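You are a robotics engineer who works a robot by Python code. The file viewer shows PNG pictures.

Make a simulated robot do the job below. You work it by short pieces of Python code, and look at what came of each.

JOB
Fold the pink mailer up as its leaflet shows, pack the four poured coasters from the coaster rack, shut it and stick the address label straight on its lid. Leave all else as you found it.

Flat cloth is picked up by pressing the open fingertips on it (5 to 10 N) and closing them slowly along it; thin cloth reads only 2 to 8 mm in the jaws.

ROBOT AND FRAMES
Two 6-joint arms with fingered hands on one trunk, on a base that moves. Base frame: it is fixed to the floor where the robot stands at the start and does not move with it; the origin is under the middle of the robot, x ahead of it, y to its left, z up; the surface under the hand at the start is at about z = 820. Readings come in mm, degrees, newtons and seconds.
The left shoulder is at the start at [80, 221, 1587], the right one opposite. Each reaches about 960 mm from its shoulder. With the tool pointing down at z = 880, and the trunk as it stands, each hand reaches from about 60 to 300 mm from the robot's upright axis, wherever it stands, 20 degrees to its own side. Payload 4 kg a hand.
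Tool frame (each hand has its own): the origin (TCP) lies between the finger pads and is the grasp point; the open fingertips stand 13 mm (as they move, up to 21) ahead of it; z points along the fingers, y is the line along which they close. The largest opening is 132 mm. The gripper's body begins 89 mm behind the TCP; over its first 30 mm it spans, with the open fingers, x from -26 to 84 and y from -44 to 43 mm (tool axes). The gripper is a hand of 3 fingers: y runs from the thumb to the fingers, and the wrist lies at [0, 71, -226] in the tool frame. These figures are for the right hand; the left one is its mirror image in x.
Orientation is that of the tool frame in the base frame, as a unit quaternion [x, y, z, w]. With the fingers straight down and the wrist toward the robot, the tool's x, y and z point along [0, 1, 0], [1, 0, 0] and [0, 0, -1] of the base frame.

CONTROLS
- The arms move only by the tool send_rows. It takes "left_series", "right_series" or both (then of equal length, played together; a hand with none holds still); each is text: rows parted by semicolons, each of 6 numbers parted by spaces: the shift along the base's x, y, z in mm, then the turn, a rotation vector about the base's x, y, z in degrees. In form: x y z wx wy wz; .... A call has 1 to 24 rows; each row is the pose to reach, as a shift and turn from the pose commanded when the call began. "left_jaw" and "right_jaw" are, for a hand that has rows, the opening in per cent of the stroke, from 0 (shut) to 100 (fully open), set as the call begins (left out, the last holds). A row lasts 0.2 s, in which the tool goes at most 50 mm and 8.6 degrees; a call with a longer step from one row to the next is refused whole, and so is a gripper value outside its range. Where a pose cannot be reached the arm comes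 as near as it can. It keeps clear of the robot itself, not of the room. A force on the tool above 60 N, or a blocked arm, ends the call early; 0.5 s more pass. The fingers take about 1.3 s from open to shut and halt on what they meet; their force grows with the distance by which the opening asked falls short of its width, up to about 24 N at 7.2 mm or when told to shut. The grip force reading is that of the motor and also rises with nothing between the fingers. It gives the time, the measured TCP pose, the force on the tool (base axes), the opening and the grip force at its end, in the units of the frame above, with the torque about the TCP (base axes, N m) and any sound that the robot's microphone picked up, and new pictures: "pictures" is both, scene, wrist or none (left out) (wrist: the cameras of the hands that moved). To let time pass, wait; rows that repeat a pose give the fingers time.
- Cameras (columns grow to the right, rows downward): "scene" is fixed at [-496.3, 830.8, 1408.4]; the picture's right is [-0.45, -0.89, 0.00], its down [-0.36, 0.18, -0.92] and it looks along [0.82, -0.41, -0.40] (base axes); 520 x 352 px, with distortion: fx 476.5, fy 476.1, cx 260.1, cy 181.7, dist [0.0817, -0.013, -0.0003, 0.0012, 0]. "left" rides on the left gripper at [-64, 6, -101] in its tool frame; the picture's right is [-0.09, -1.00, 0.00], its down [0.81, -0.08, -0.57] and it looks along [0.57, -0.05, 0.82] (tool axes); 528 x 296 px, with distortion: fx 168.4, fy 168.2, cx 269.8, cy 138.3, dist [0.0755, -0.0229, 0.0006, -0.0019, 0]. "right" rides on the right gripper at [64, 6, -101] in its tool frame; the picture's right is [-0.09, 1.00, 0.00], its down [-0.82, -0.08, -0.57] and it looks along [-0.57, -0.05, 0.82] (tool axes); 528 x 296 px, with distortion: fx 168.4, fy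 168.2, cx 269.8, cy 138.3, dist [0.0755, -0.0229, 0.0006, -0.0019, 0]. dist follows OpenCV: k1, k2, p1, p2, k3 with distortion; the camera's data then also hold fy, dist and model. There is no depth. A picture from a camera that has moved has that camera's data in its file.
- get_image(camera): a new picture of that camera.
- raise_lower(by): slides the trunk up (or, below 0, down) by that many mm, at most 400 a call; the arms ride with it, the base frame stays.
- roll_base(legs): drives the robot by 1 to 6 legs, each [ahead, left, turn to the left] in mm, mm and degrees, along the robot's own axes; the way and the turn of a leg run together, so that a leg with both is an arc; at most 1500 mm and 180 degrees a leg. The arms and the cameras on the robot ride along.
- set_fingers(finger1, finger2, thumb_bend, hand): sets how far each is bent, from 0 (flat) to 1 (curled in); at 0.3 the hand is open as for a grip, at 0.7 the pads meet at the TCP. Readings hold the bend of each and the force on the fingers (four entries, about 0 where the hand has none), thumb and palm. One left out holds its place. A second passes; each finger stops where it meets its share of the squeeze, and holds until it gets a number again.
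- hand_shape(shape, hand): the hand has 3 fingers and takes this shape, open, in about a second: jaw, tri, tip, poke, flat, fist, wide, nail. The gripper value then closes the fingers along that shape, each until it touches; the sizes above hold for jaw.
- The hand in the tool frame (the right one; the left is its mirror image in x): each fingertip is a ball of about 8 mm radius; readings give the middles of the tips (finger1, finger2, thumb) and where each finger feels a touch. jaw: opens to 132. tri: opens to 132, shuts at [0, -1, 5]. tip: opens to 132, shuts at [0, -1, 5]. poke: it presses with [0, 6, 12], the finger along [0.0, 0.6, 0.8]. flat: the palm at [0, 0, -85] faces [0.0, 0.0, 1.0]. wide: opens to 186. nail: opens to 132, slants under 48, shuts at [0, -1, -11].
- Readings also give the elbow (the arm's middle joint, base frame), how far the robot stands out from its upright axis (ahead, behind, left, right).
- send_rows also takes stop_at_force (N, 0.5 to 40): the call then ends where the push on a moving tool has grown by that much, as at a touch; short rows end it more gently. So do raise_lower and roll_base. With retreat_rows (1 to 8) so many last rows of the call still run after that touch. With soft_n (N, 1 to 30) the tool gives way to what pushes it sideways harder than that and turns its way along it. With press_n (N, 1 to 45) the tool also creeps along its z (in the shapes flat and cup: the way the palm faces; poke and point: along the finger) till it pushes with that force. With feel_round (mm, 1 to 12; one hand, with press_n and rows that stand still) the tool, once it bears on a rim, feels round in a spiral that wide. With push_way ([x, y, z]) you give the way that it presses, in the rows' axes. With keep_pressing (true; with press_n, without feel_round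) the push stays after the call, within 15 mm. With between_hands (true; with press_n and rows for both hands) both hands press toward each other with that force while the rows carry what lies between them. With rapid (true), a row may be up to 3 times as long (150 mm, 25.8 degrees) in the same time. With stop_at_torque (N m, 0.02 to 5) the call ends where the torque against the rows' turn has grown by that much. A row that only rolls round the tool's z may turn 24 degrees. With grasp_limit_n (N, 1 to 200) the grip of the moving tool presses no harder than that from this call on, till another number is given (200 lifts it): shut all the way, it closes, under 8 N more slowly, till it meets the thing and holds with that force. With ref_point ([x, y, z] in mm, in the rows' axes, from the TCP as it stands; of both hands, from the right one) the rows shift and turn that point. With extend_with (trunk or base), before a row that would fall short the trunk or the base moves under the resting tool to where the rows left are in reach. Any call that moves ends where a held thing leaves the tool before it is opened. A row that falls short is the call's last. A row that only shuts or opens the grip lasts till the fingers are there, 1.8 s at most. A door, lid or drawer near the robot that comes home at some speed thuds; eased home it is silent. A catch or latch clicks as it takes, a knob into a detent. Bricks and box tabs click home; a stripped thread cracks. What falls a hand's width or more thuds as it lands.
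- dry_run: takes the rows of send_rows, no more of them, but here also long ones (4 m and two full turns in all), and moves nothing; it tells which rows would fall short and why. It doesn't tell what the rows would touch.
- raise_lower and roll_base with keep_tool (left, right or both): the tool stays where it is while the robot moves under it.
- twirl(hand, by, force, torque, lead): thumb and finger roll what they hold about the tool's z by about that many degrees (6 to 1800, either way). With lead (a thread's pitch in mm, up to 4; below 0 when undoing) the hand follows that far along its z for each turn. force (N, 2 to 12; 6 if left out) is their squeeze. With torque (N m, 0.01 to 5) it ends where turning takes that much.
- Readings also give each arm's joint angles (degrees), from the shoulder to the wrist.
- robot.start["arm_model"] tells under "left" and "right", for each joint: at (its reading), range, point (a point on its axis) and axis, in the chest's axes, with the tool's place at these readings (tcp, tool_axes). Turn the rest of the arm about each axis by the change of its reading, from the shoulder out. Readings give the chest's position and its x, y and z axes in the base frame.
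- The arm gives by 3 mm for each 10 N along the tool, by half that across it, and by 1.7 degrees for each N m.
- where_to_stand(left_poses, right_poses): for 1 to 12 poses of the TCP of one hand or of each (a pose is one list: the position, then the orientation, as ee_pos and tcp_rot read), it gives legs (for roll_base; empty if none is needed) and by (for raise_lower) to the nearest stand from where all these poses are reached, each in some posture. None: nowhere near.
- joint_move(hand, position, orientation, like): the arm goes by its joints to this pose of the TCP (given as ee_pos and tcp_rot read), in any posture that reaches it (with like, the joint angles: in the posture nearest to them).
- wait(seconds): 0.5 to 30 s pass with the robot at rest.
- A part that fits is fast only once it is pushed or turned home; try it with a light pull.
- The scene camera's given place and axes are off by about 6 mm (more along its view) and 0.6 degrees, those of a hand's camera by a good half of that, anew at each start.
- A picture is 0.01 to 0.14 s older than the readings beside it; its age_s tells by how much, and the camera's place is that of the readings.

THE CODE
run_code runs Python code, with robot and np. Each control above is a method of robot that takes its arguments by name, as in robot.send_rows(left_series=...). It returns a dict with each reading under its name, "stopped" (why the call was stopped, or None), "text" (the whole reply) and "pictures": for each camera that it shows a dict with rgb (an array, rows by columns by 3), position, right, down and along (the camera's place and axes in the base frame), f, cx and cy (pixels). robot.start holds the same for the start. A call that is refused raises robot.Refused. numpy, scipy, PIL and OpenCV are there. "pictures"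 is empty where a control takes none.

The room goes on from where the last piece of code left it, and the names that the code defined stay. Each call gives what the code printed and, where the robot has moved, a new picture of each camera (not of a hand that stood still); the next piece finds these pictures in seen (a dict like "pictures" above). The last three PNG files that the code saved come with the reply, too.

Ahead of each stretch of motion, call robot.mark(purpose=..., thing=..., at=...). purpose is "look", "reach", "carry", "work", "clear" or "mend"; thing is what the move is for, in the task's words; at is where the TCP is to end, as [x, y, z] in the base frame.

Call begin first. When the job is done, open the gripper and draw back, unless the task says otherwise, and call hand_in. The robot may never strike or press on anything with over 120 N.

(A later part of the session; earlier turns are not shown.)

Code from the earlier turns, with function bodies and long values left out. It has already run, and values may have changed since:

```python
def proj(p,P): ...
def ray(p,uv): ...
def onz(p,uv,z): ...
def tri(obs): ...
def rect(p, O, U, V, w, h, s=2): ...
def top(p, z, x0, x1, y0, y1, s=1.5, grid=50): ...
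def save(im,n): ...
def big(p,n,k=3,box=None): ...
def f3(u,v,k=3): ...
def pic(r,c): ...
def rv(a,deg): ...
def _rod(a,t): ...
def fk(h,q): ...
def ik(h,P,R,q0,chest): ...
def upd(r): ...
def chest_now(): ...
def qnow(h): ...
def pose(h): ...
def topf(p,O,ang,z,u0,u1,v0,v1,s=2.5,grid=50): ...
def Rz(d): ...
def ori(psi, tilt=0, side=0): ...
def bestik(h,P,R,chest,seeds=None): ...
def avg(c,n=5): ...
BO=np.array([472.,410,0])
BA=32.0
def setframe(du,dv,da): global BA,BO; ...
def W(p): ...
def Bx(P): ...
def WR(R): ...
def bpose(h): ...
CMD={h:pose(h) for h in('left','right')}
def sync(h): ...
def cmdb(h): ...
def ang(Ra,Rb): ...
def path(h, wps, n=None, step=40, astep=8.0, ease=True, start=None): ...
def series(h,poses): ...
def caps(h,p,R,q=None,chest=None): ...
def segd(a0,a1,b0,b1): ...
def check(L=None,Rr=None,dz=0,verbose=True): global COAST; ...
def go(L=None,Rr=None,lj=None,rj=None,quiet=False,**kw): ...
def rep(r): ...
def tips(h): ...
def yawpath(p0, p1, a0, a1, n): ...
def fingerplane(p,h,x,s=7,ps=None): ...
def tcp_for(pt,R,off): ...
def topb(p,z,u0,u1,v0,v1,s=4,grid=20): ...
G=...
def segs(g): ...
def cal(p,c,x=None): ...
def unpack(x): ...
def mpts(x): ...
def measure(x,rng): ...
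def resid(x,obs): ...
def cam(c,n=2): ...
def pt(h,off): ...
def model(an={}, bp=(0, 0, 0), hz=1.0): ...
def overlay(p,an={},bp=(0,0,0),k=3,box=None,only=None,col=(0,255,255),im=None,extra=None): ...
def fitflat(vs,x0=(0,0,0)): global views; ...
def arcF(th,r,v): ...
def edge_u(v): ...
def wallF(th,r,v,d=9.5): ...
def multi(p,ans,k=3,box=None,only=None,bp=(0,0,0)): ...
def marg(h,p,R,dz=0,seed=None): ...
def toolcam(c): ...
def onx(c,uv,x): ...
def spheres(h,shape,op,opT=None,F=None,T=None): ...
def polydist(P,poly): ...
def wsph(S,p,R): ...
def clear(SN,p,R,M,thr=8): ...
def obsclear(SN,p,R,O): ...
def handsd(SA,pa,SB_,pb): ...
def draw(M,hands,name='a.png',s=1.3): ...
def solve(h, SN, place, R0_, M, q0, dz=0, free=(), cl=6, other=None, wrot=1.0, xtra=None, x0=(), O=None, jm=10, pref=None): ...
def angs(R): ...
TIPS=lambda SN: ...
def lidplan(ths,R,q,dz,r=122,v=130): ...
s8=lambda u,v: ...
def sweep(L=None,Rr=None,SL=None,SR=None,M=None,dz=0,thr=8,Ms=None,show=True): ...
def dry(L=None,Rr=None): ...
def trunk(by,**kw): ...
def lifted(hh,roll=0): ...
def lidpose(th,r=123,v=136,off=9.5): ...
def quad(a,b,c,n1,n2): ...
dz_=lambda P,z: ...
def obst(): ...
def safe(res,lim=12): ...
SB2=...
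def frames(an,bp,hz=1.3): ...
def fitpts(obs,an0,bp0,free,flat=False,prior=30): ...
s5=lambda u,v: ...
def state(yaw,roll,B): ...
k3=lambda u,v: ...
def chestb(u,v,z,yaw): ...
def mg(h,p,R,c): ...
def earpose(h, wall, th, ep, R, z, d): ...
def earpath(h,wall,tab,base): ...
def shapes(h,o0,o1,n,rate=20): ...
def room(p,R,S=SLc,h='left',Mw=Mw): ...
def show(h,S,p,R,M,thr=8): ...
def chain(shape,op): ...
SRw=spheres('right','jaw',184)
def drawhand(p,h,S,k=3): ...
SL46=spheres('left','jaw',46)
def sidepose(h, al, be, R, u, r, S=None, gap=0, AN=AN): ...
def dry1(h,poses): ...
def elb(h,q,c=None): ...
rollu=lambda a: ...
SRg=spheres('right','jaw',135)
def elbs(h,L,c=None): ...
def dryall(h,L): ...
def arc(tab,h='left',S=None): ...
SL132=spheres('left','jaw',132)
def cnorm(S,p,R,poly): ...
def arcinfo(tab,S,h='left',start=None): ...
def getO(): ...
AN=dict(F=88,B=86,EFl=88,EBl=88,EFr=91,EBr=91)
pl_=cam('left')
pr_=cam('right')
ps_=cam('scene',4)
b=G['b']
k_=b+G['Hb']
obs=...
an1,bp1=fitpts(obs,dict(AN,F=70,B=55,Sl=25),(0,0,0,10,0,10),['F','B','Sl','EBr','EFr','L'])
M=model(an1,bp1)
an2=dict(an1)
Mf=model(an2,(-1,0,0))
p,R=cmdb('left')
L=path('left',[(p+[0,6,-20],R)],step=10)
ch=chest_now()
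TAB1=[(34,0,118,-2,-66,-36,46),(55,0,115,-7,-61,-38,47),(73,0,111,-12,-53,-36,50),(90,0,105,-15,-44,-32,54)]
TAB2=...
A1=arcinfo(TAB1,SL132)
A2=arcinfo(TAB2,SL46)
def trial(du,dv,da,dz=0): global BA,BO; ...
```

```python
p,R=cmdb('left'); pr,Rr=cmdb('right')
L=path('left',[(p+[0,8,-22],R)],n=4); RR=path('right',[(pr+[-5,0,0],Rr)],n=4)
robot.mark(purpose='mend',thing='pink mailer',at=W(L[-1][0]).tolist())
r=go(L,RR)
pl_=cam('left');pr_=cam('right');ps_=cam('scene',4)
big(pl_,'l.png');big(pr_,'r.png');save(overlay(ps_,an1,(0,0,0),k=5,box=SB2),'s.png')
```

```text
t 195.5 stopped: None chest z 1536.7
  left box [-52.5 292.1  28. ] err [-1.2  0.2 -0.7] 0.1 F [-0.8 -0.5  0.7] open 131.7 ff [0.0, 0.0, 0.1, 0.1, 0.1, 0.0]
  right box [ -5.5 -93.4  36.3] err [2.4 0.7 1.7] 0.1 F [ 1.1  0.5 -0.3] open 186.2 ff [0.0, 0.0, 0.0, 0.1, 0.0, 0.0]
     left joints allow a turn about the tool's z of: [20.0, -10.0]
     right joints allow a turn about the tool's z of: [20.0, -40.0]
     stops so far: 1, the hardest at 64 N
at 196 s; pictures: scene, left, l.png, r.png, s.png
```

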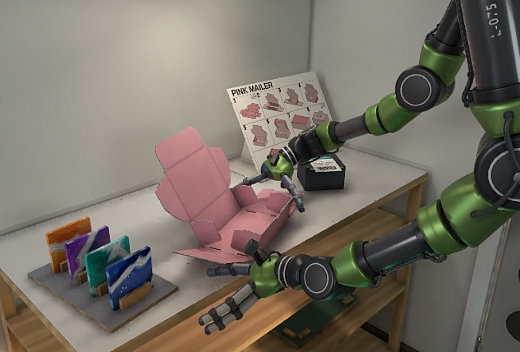

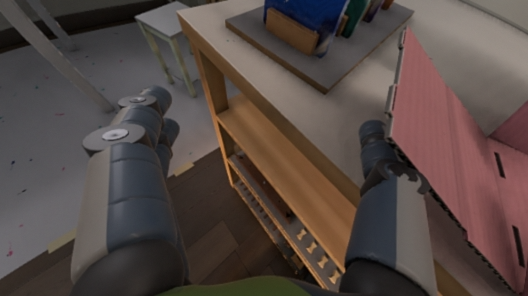

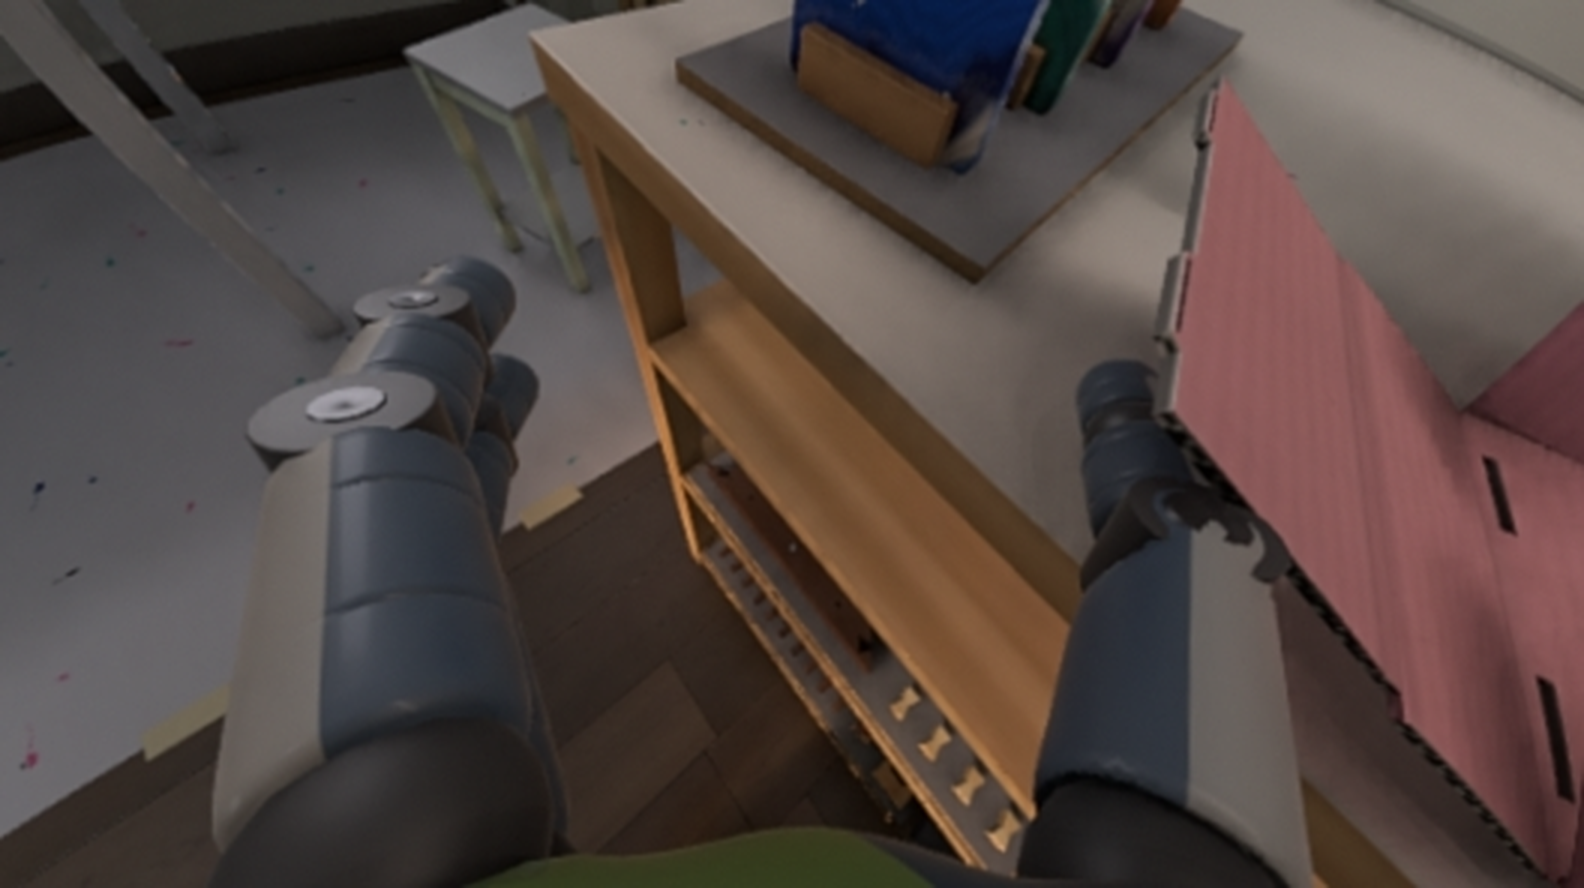

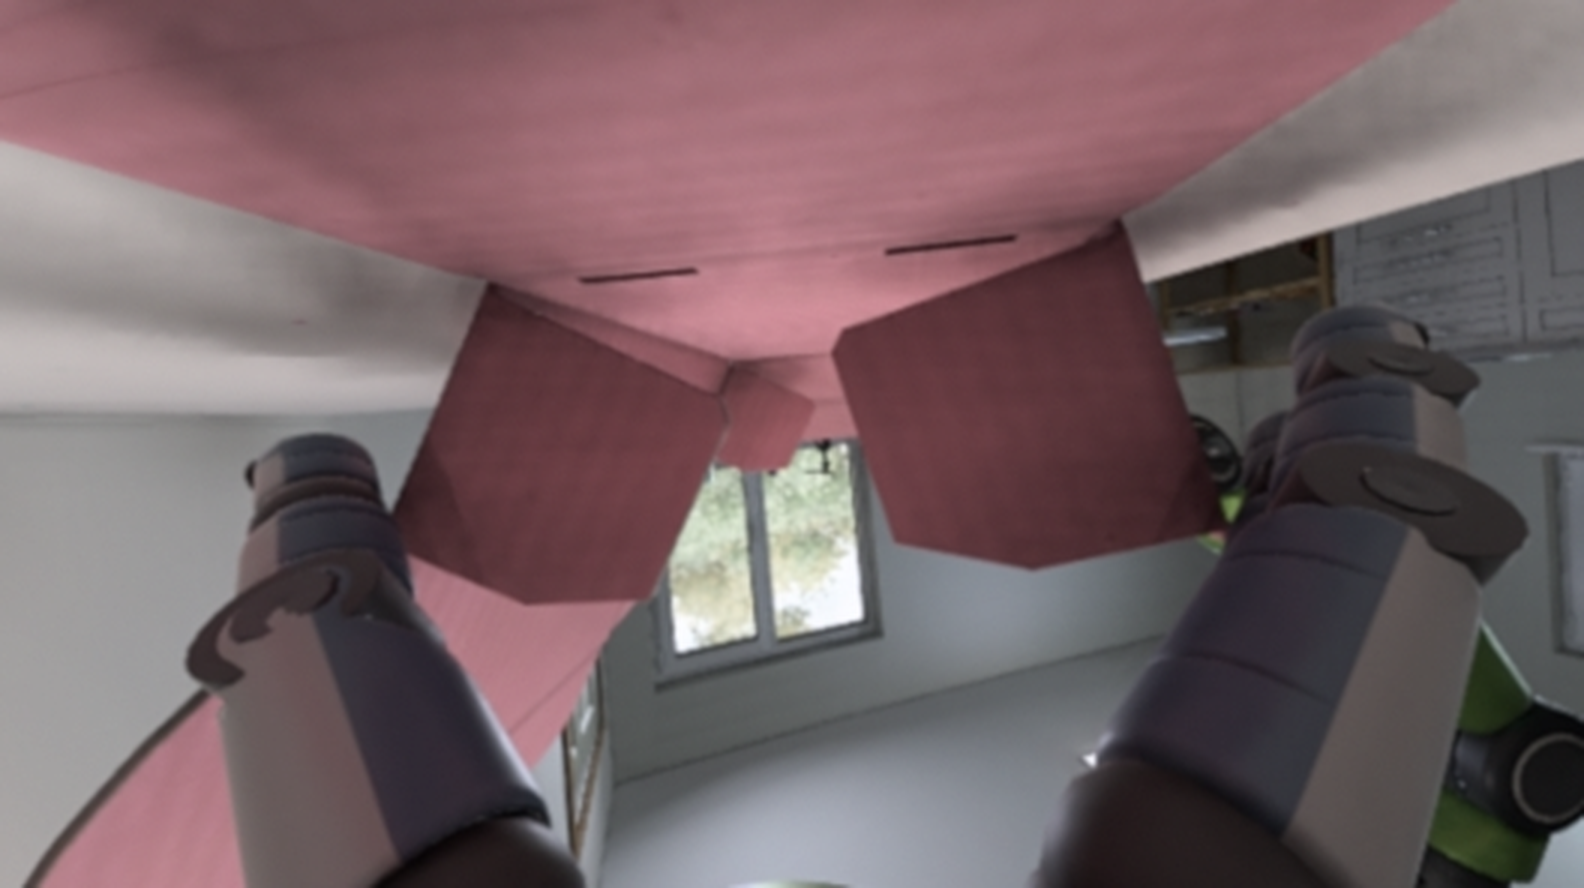

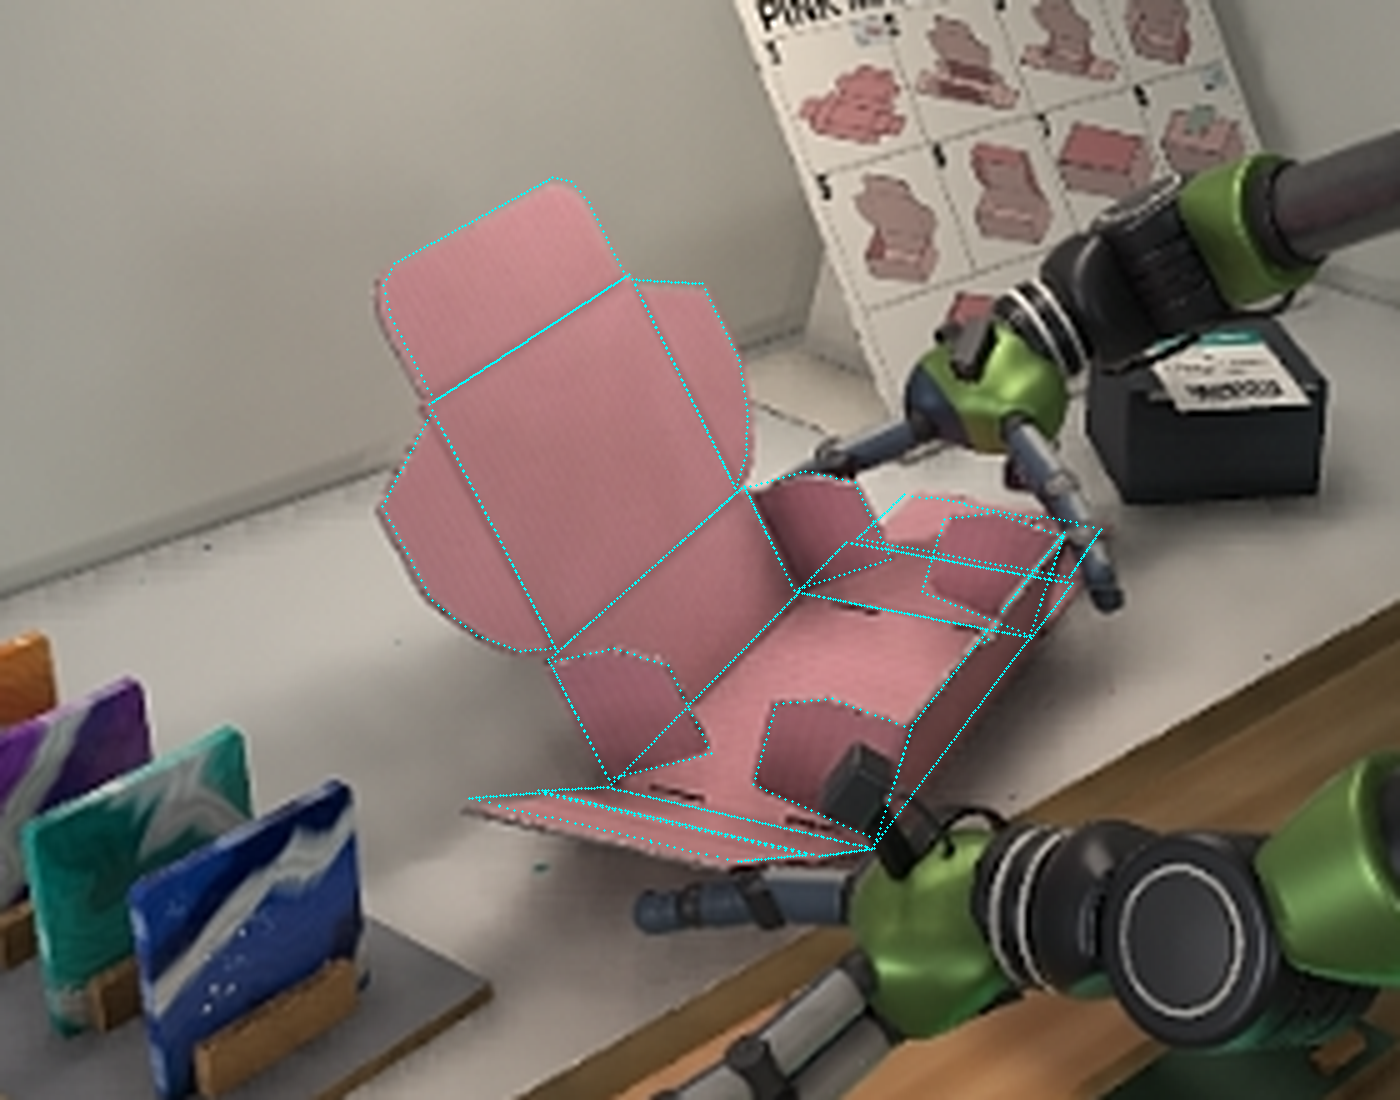

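```python
obs=[(pr_,k3(488,284),'base',b,-106),(pr_,k3(582,280),'base',46,-102),(pr_,k3(696,271),'base',23,-102),(pr_,k3(886,252),'base',-23,-102),(pr_,k3(1014,238),'base',-46,-102),(pr_,k3(735,363),'base',b,106),(pr_,k3(1120,217),'base',-b,-106),
(pr_,k3(723,398),'EBr',b+3,-G['eo']),(pr_,k3(650,598),'EBr',b+49,-G['eo']),(pr_,k3(527,603),'EBr',130.3,-143),
(pr_,k3(835,342),'EFr',-b-3,-G['eo']),(pr_,k3(896,540),'EFr',-b-49,-G['eo']),(pr_,k3(1033,568),'EFr',-130.3,-143),(pr_,k3(1225,528),'EFr',-132.5,-G['e']),
(ps_,s5(426,405),'L',G['lid'],G['w']),(ps_,s5(630,278),'L',G['lid'],-G['w']),(ps_,s5(557,653),'L',k_,G['w']),(ps_,s5(743,489),'L',k_,-G['w']),(ps_,s5(615,781),'base',b,106),(ps_,s5(803,590),'base',b,-106),(ps_,s5(462,808),'Il',61,G['so']),
(pl_,k3(1226,78),'Il',61,G['so']),(pl_,k3(1176,412),'Il',-61,G['so']),(pl_,k3(1488,458),'base',46,102),(pl_,k3(1512,532),'base',23,102),(pl_,k3(1543,680),'base',-23,102),(pl_,k3(1568,797),'base',-46,102),(pl_,k3(1465,410),'base',b,106)]
an1,bp1=fitpts(obs,an1,(0,0,0,0,0,0),['F','B','Sl','EBr','EFr','L'])
an1,bp1=fitpts(obs,an1,(0,0,0),['F','B','Sl','EBr','EFr','L'],flat=True)
setframe(*bp1); O=getO(); print(BO,BA)
for h in CMD: sync(h); print(h,np.round(bpose(h)[0],1),angs(bpose(h)[1]),np.round(tips(h),1).tolist())
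M=model(an1); print(clear(SL132,*bpose('left'),M)); print(clear(SRw,*bpose('right'),M))
print(clear(SRg,np.array([-2,-97,39.]),ori(-182,1,-56),model(AN)))
```

```text
bp [-2.6  2.3 -0.7  1.7  0.1  1.2] {'F': 74.8, 'B': 63.5, 'EFl': 88, 'EBl': 88, 'EFr': 93.3, 'EBr': 84.0, 'Sl': 26.8, 'L': -0.9} err [1.1 2.5 3.  2.3 3.7 1.2 0.3 2.  0.9 3.3 1.7 1.  2.2 2.8 0.2 0.4 0.3 1.
 1.2 1.2 0.4 2.3 0.6 2.2 2.3 2.1 4.1 0.2]
bp [-2.   1.5 -0.8] {'F': 75.7, 'B': 62.4, 'EFl': 88, 'EBl': 88, 'EFr': 87.8, 'EBr': 85.2, 'Sl': 27.4, 'L': -0.9} err [1.9 2.  4.7 4.5 6.4 1.8 5.3 1.7 0.9 3.1 6.  2.2 0.5 3.3 0.2 0.4 0.3 0.9
 1.2 1.1 0.9 2.3 5.4 2.3 3.1 2.6 6.7 0.1]
[427.80819979 394.30649183   0.        ] 40.135484441821376
left [-54.5 289.9  28. ] [115, -2, -66] [[-76.9, 361.7, 34.0], [-85.5, 355.9, 12.6], [-18.2, 222.6, 29.1]]
right [ -2.2 -94.9  36.3] [177, 1, -56] [[-105.1, -107.2, 36.0], [-105.3, -93.7, 55.6], [100.1, -113.4, 43.1]]
{('th1', 'Il'): -0.6, ('th2', 'Il'): 0.5, ('f23', 'table'): 7.2, ('f2tip', 'table'): 4.4}
{('f23', 'F'): -0.5, ('f22', 'F'): -6.4, ('f12', 'F'): 7.9, ('thtip', 'B'): 0.8, ('th3', 'B'): 0.5, ('th2', 'B'): 7.8, ('f23', 'EFr'): -0.2, ('f22', 'EFr'): -6.4, ('f12', 'EFr'): 7.9, ('thtip', 'EBr'): 0.8, ('th3', 'EBr'): 0.5, ('th2', 'EBr'): 6.0}
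{('f23', 'F'): -6.9, ('f22', 'F'): -11.2, ('f12', 'F'): 1.1, ('f13', 'F'): -2.7, ('f2tip', 'F'): -0.7, ('f1tip', 'F'): 0.8, ('thtip', 'B'): -5.0, ('th3', 'B'): -8.4, ('th2', 'B'): -4.7, ('f23', 'EFr'): -1.6, ('f22', 'EFr'): -10.3, ('f12', 'EFr'): 1.1, ('f13', 'EFr'): -2.7, ('f1tip', 'EFr'): 3.4, ('thtip', 'EBr'): 0.0, ('th3', 'EBr'): -8.4, ('th2', 'EBr'): -4.9}
at 196 s; pictures: none, as the robot has not moved
```

```python
robot.mark(purpose='work',thing='pink mailer front and back walls',at=W([-2,-96,38]).tolist())
RR=path('right',[(np.array([-2,-96,38.]),ori(-182,1,-56))],n=2)
r=go(Rr=RR+RR[-1:]*8,rj=0,grasp_limit_n=12)
print(r['right_grip_force'] if 'right_grip_force' in r else [k for k in r if 'grip' in k]); print(np.round(tips('right'),1))
pl_=cam('left');pr_=cam('right');ps_=cam('scene',4)
big(pl_,'l.png');big(pr_,'r.png');save(overlay(ps_,dict(AN,Sl=27,F=90,B=88),(0,0,0),k=5,box=SB2),'s.png')
```

```text
t 198.1 stopped: None chest z 1536.7
  left box [-54.4 289.8  28. ] err [ 0.1 -0.1  0. ] 0.1 F [ 0.2 -0.3 -0.1] open 131.7 ff [0.0, 0.0, 0.0, 0.0, 0.0, 0.0]
  right box [ -1.8 -96.9  35.7] err [ 0.2 -0.9 -2.3] 0.2 F [-0.4  0.1  0.3] open 164.0 ff [0.3, 0.0, 0.0, 0.0, 0.0, 0.0]
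     left_mean force: [-0.08, 0.13, -0.11]
     right_mean force: [-0.17, -0.1, 0.01]
     right joints allow a turn about the tool's z of: [20.0, -30.0]
     stops so far: 1, the hardest at 64 N
0.0
[[ -71.1  -97.    24.9]
 [ -95.8  -93.7   51.7]
 [  97.6 -111.5   41.8]]
at 199 s; pictures: scene, right, l.png, r.png, s.png
```

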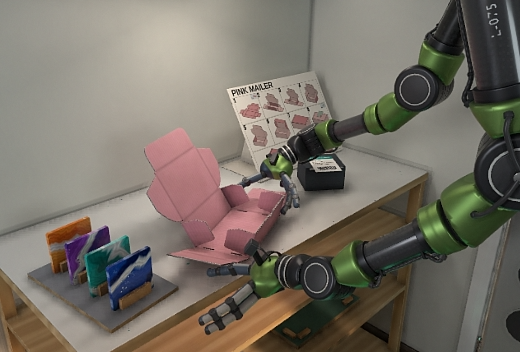

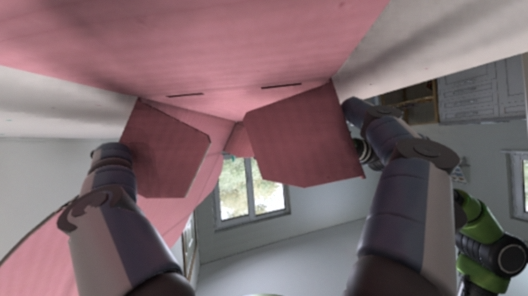

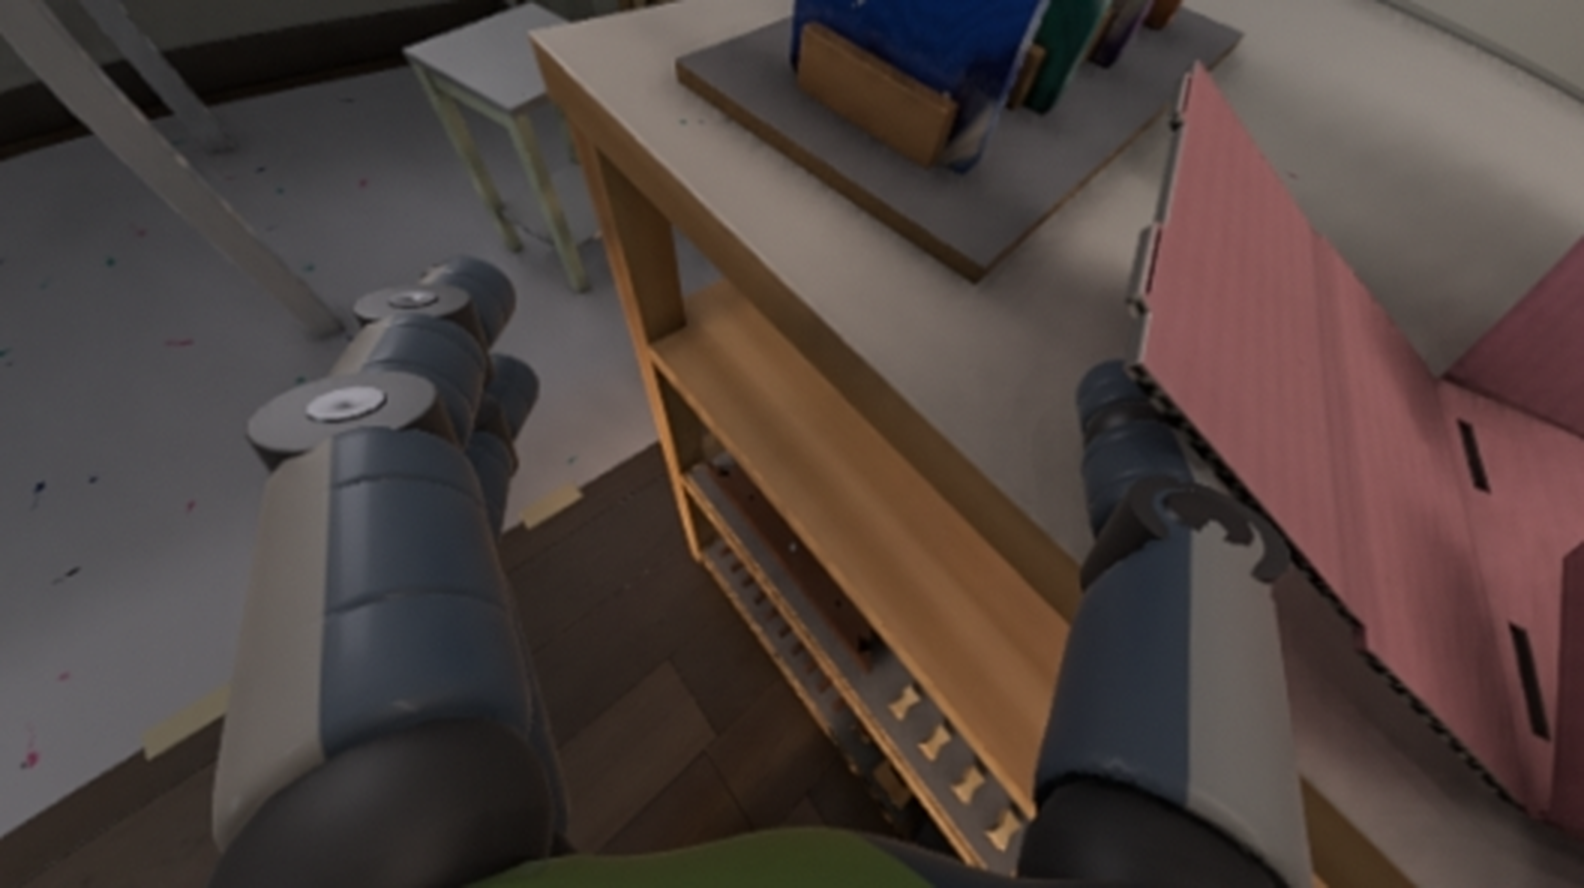

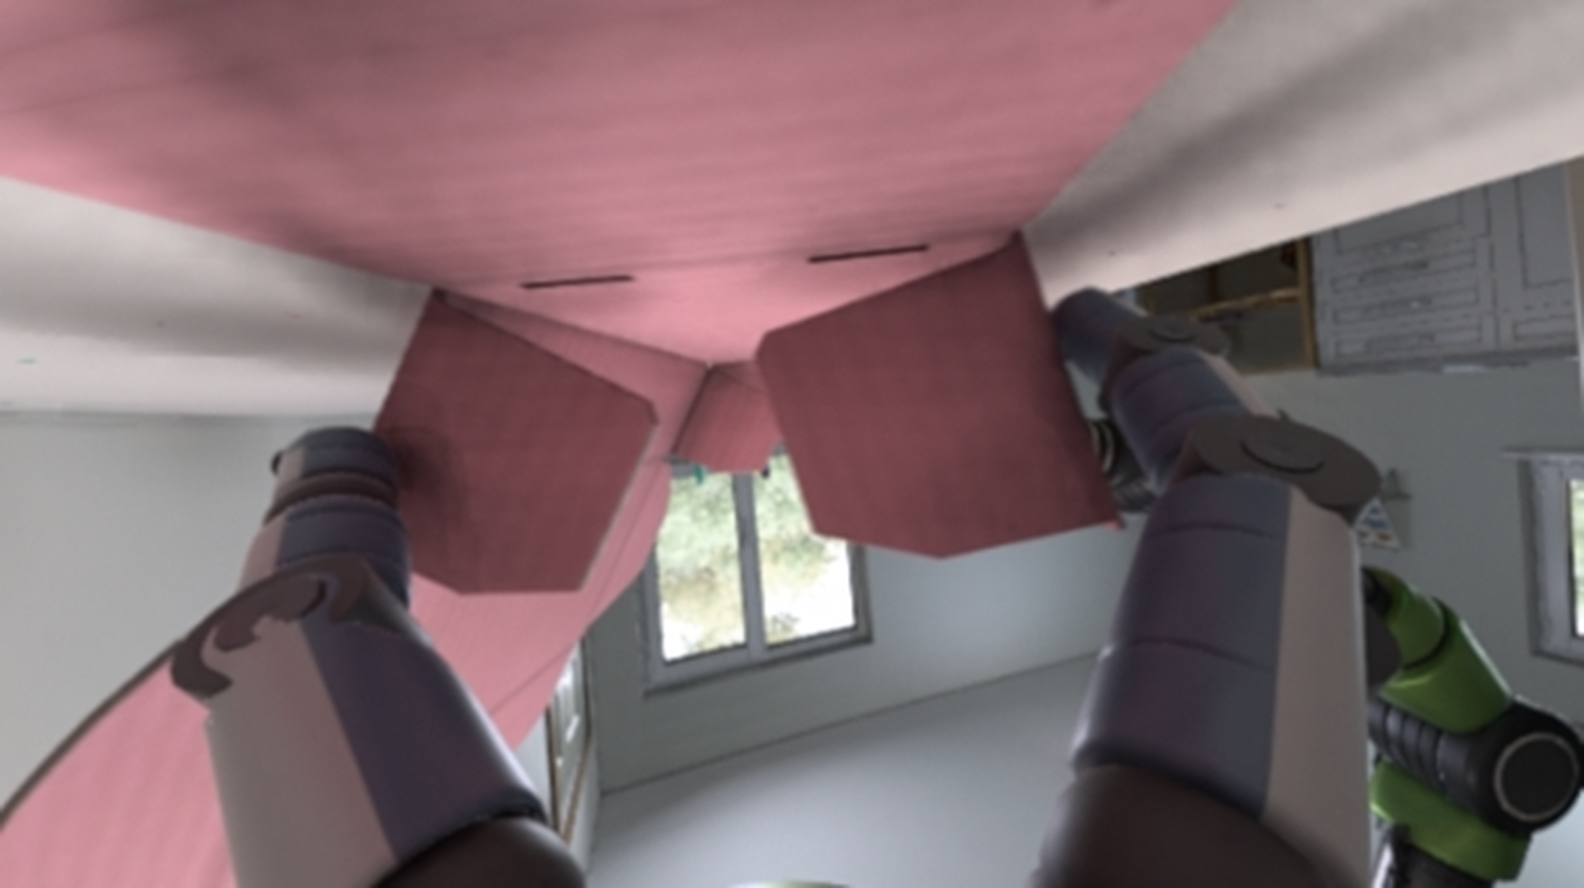

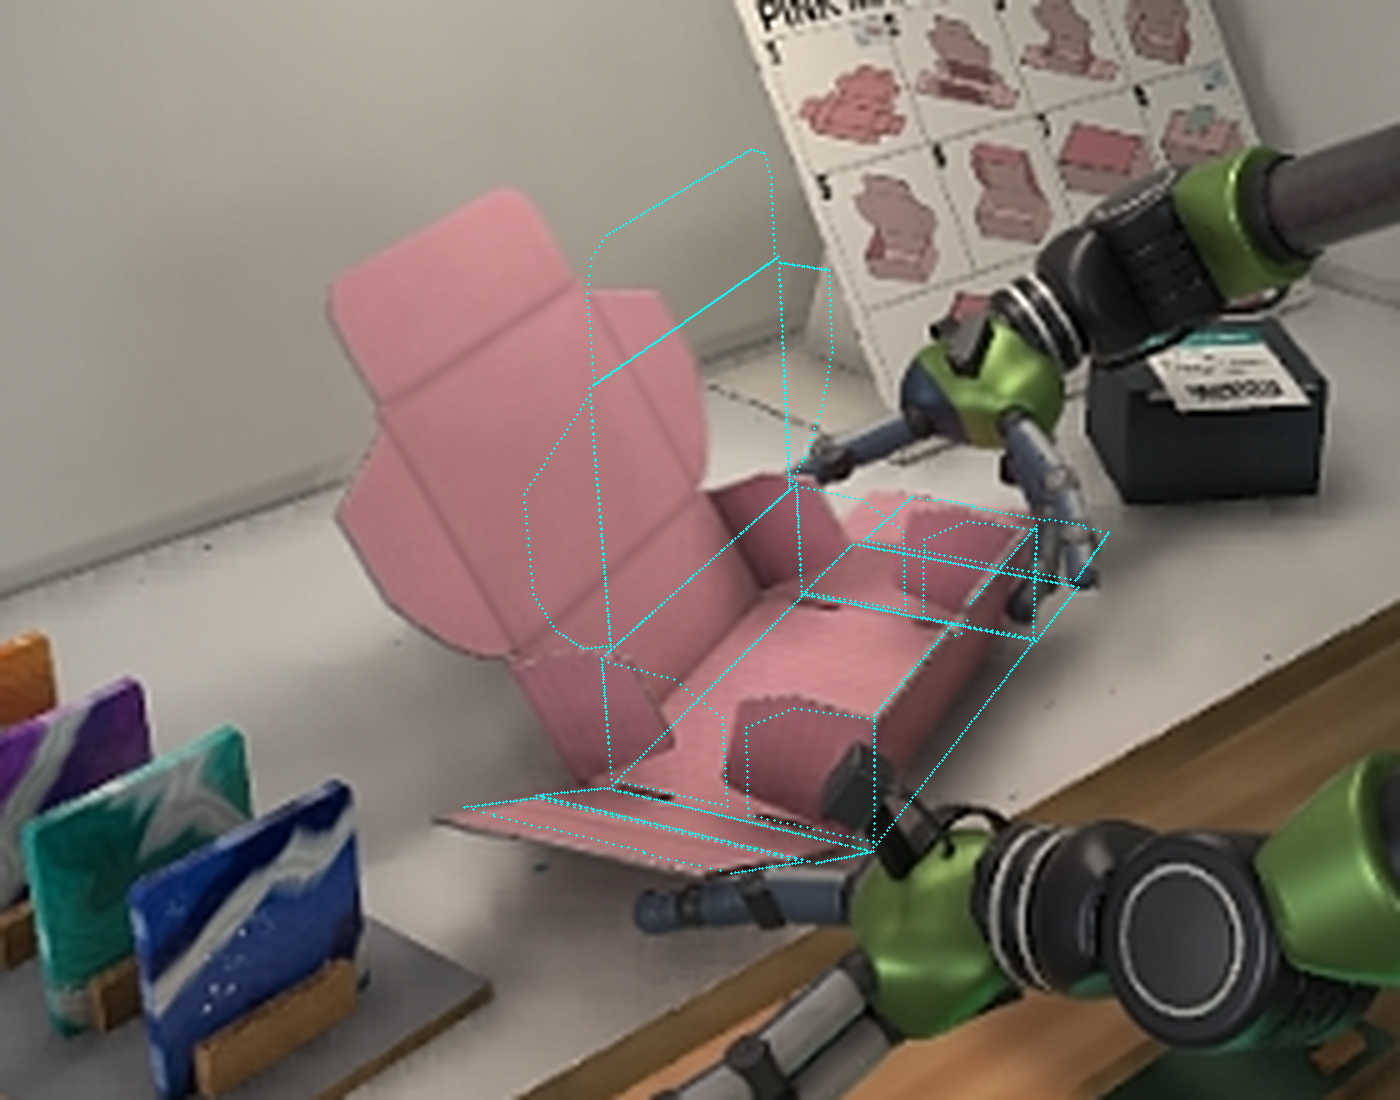

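```python
r0=robot.dry_run(right_series='0 0 0 0 0 0'); print(r0['text'])
pl_=cam('left');pr_=cam('right');ps_=cam('scene',4)
big(pl_,'l.png');big(pr_,'r.png');big(ps_,'s.png',5,SB2)
```

```text
every row is in reach
right fingertips at the last pose, as now bent (base frame): [[483.0, 312.0, 843.0], [414.0, 261.0, 873.0], [573.0, 371.0, 862.0]]
at 203 s; pictures: scene, right, l.png, r.png, s.png
```

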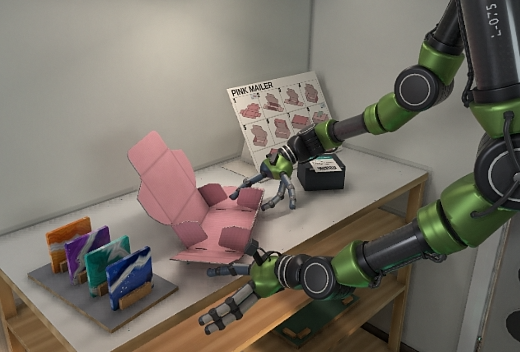

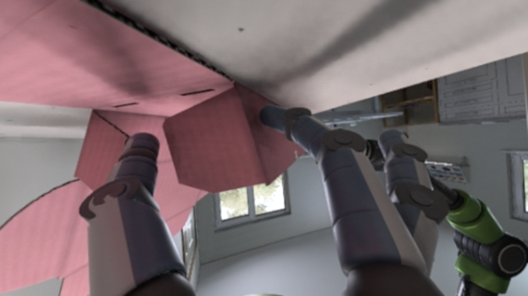

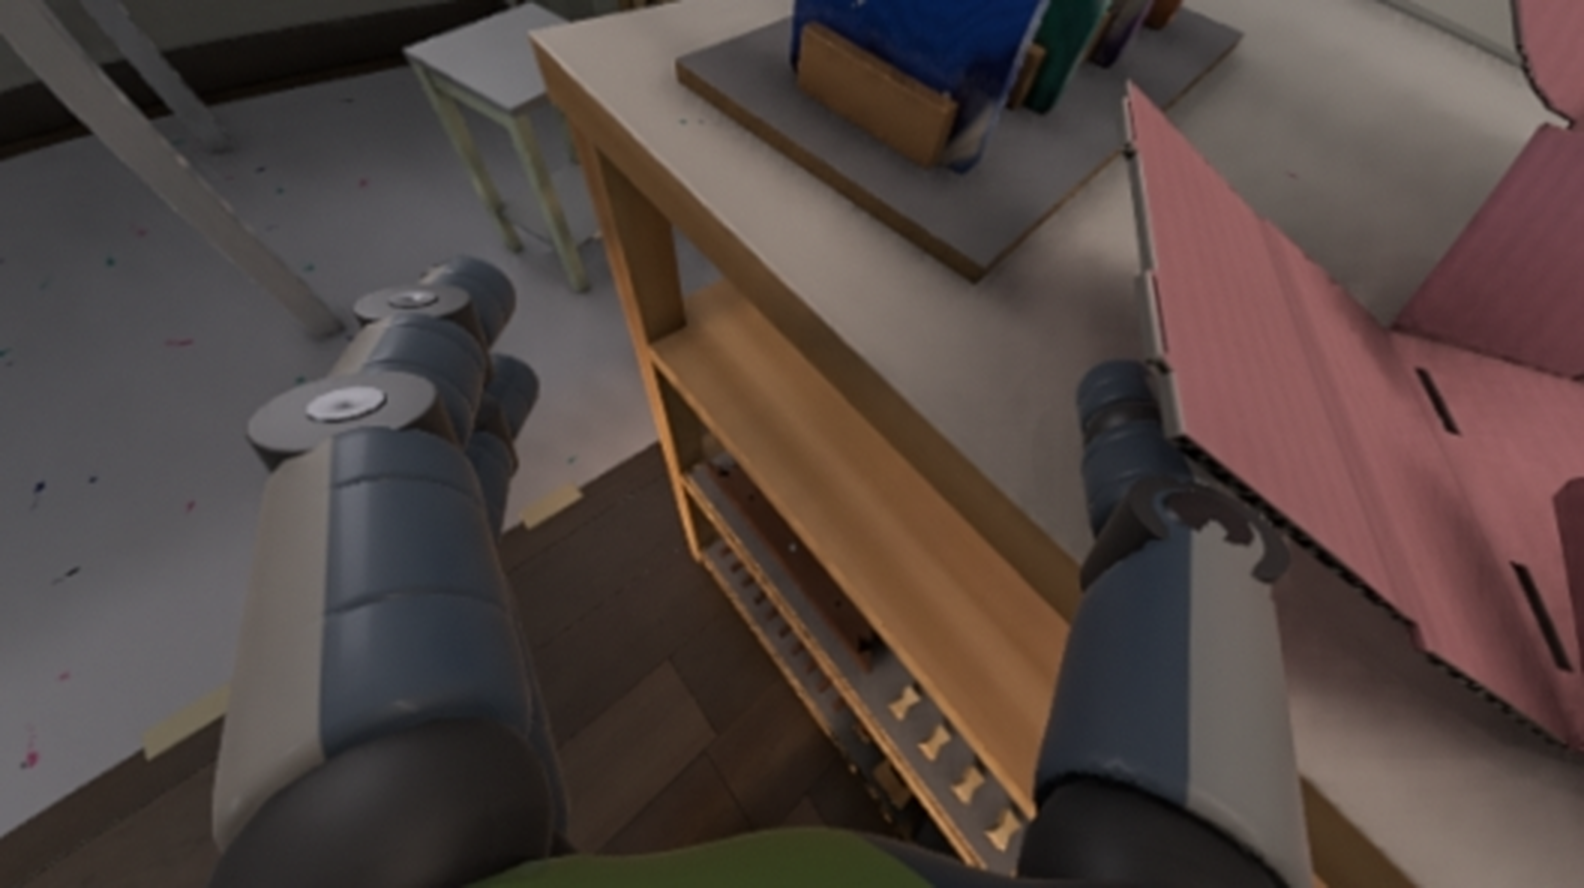

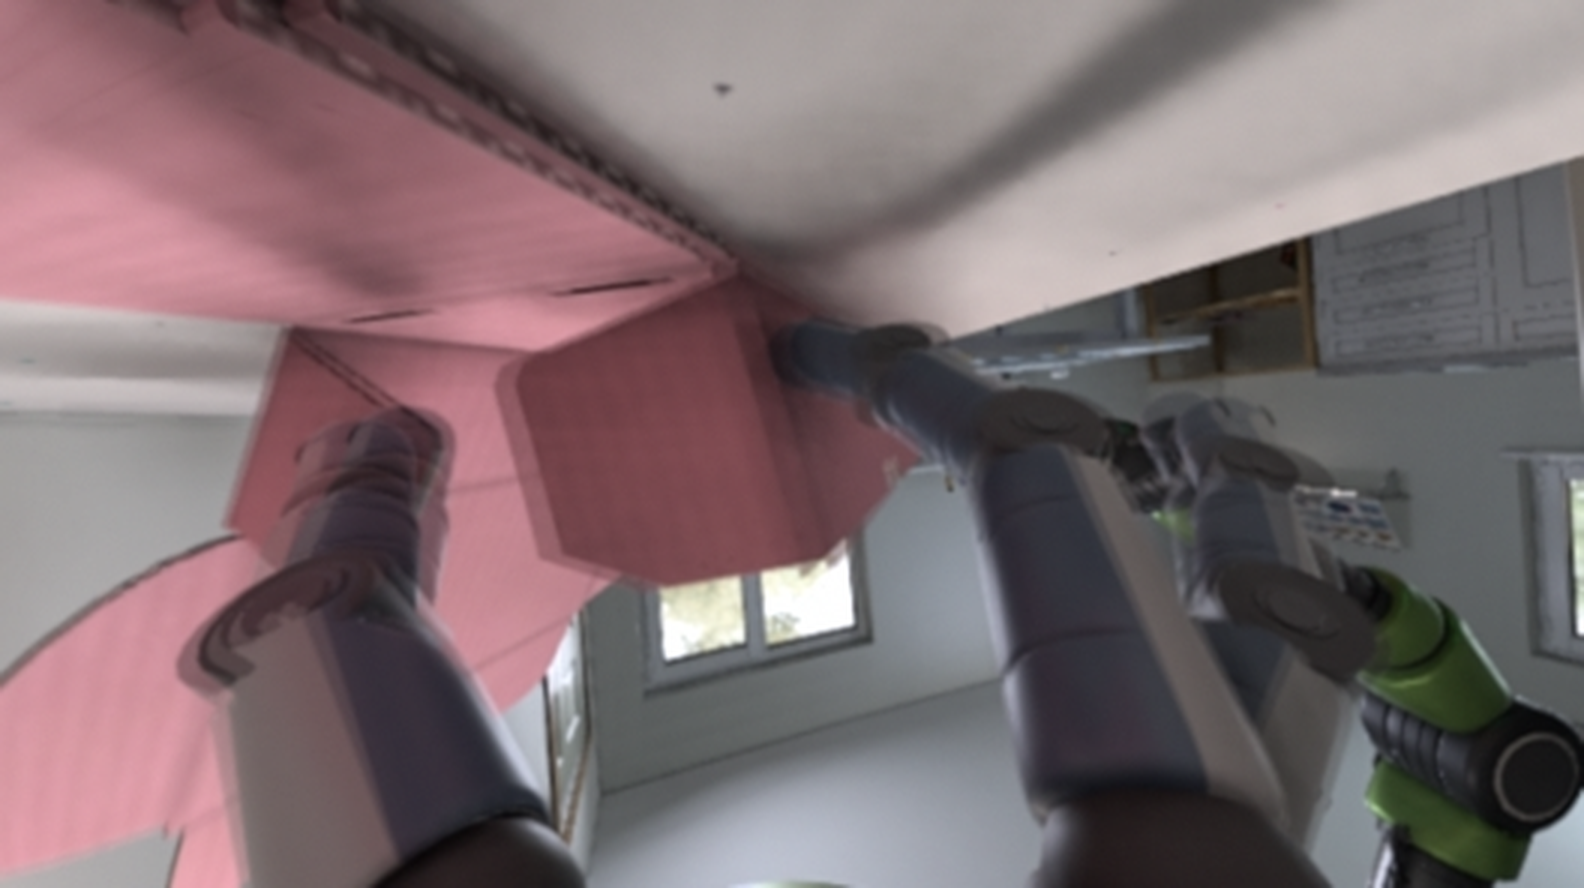

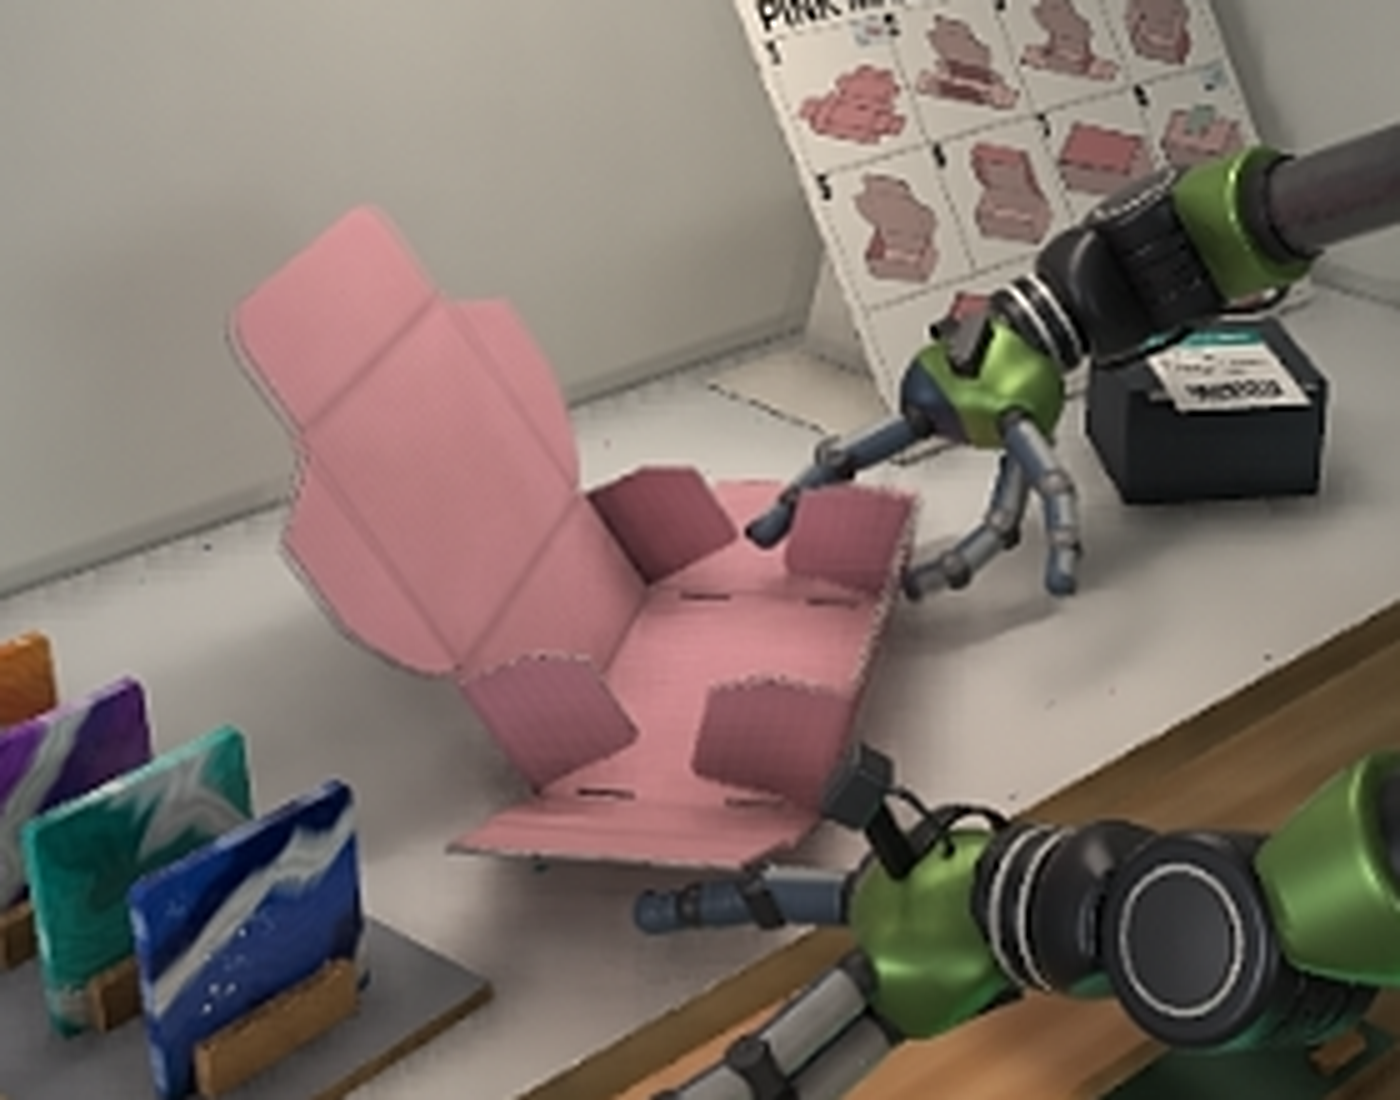

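```python
robot.mark(purpose='mend',thing='pink mailer',at=CMD['right'][0].tolist())
r=go(Rr=[cmdb('right')],rj=100,grasp_limit_n=200)
print(np.round(tips('right'),1))
```

```text
t 204.3 stopped: None chest z 1536.7
  left box [-54.4 289.8  28. ] err [ 0.1 -0.1  0. ] 0.1 F [ 1.3  0.5 -0.6] open 131.7 ff [0.0, 0.0, 0.0, 0.1, 0.2, 0.1]
  right box [ -1.8 -96.8  35.7] err [ 0.2 -0.8 -2.3] 0.2 F [-0.1 -0.4 -0.2] open 185.6 ff [0.0, 0.0, 0.0, 0.1, 0.0, 0.0]
     left_mean force: [0.16, -0.16, -0.36]
     right_mean force: [0.0, 0.13, 0.19]
     right joints allow a turn about the tool's z of: [20.0, -30.0]
     stops so far: 1, the hardest at 64 N
[[-104.6 -111.    34.9]
 [-104.6  -97.3   55.1]
 [  99.8 -112.1   42. ]]
at 204 s; pictures: scene, right
```

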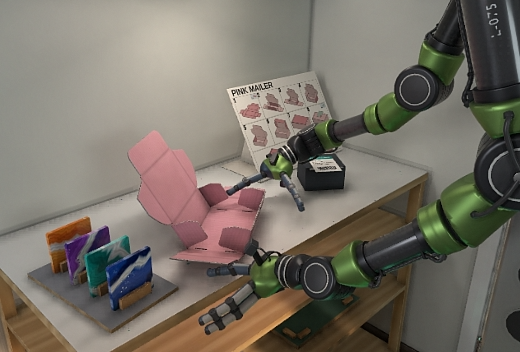

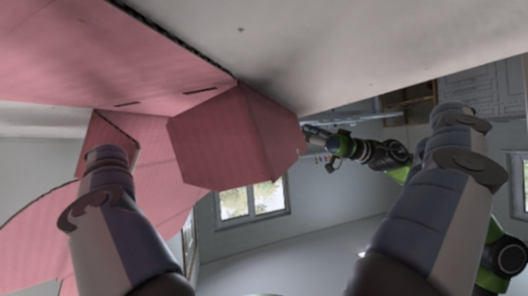

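```python
pl_=cam('left');pr_=cam('right');ps_=cam('scene',4)
big(pl_,'l.png');big(pr_,'r.png');big(ps_,'s.png',5,SB2)
```

```text
at 204 s; pictures: l.png, r.png, s.png
```

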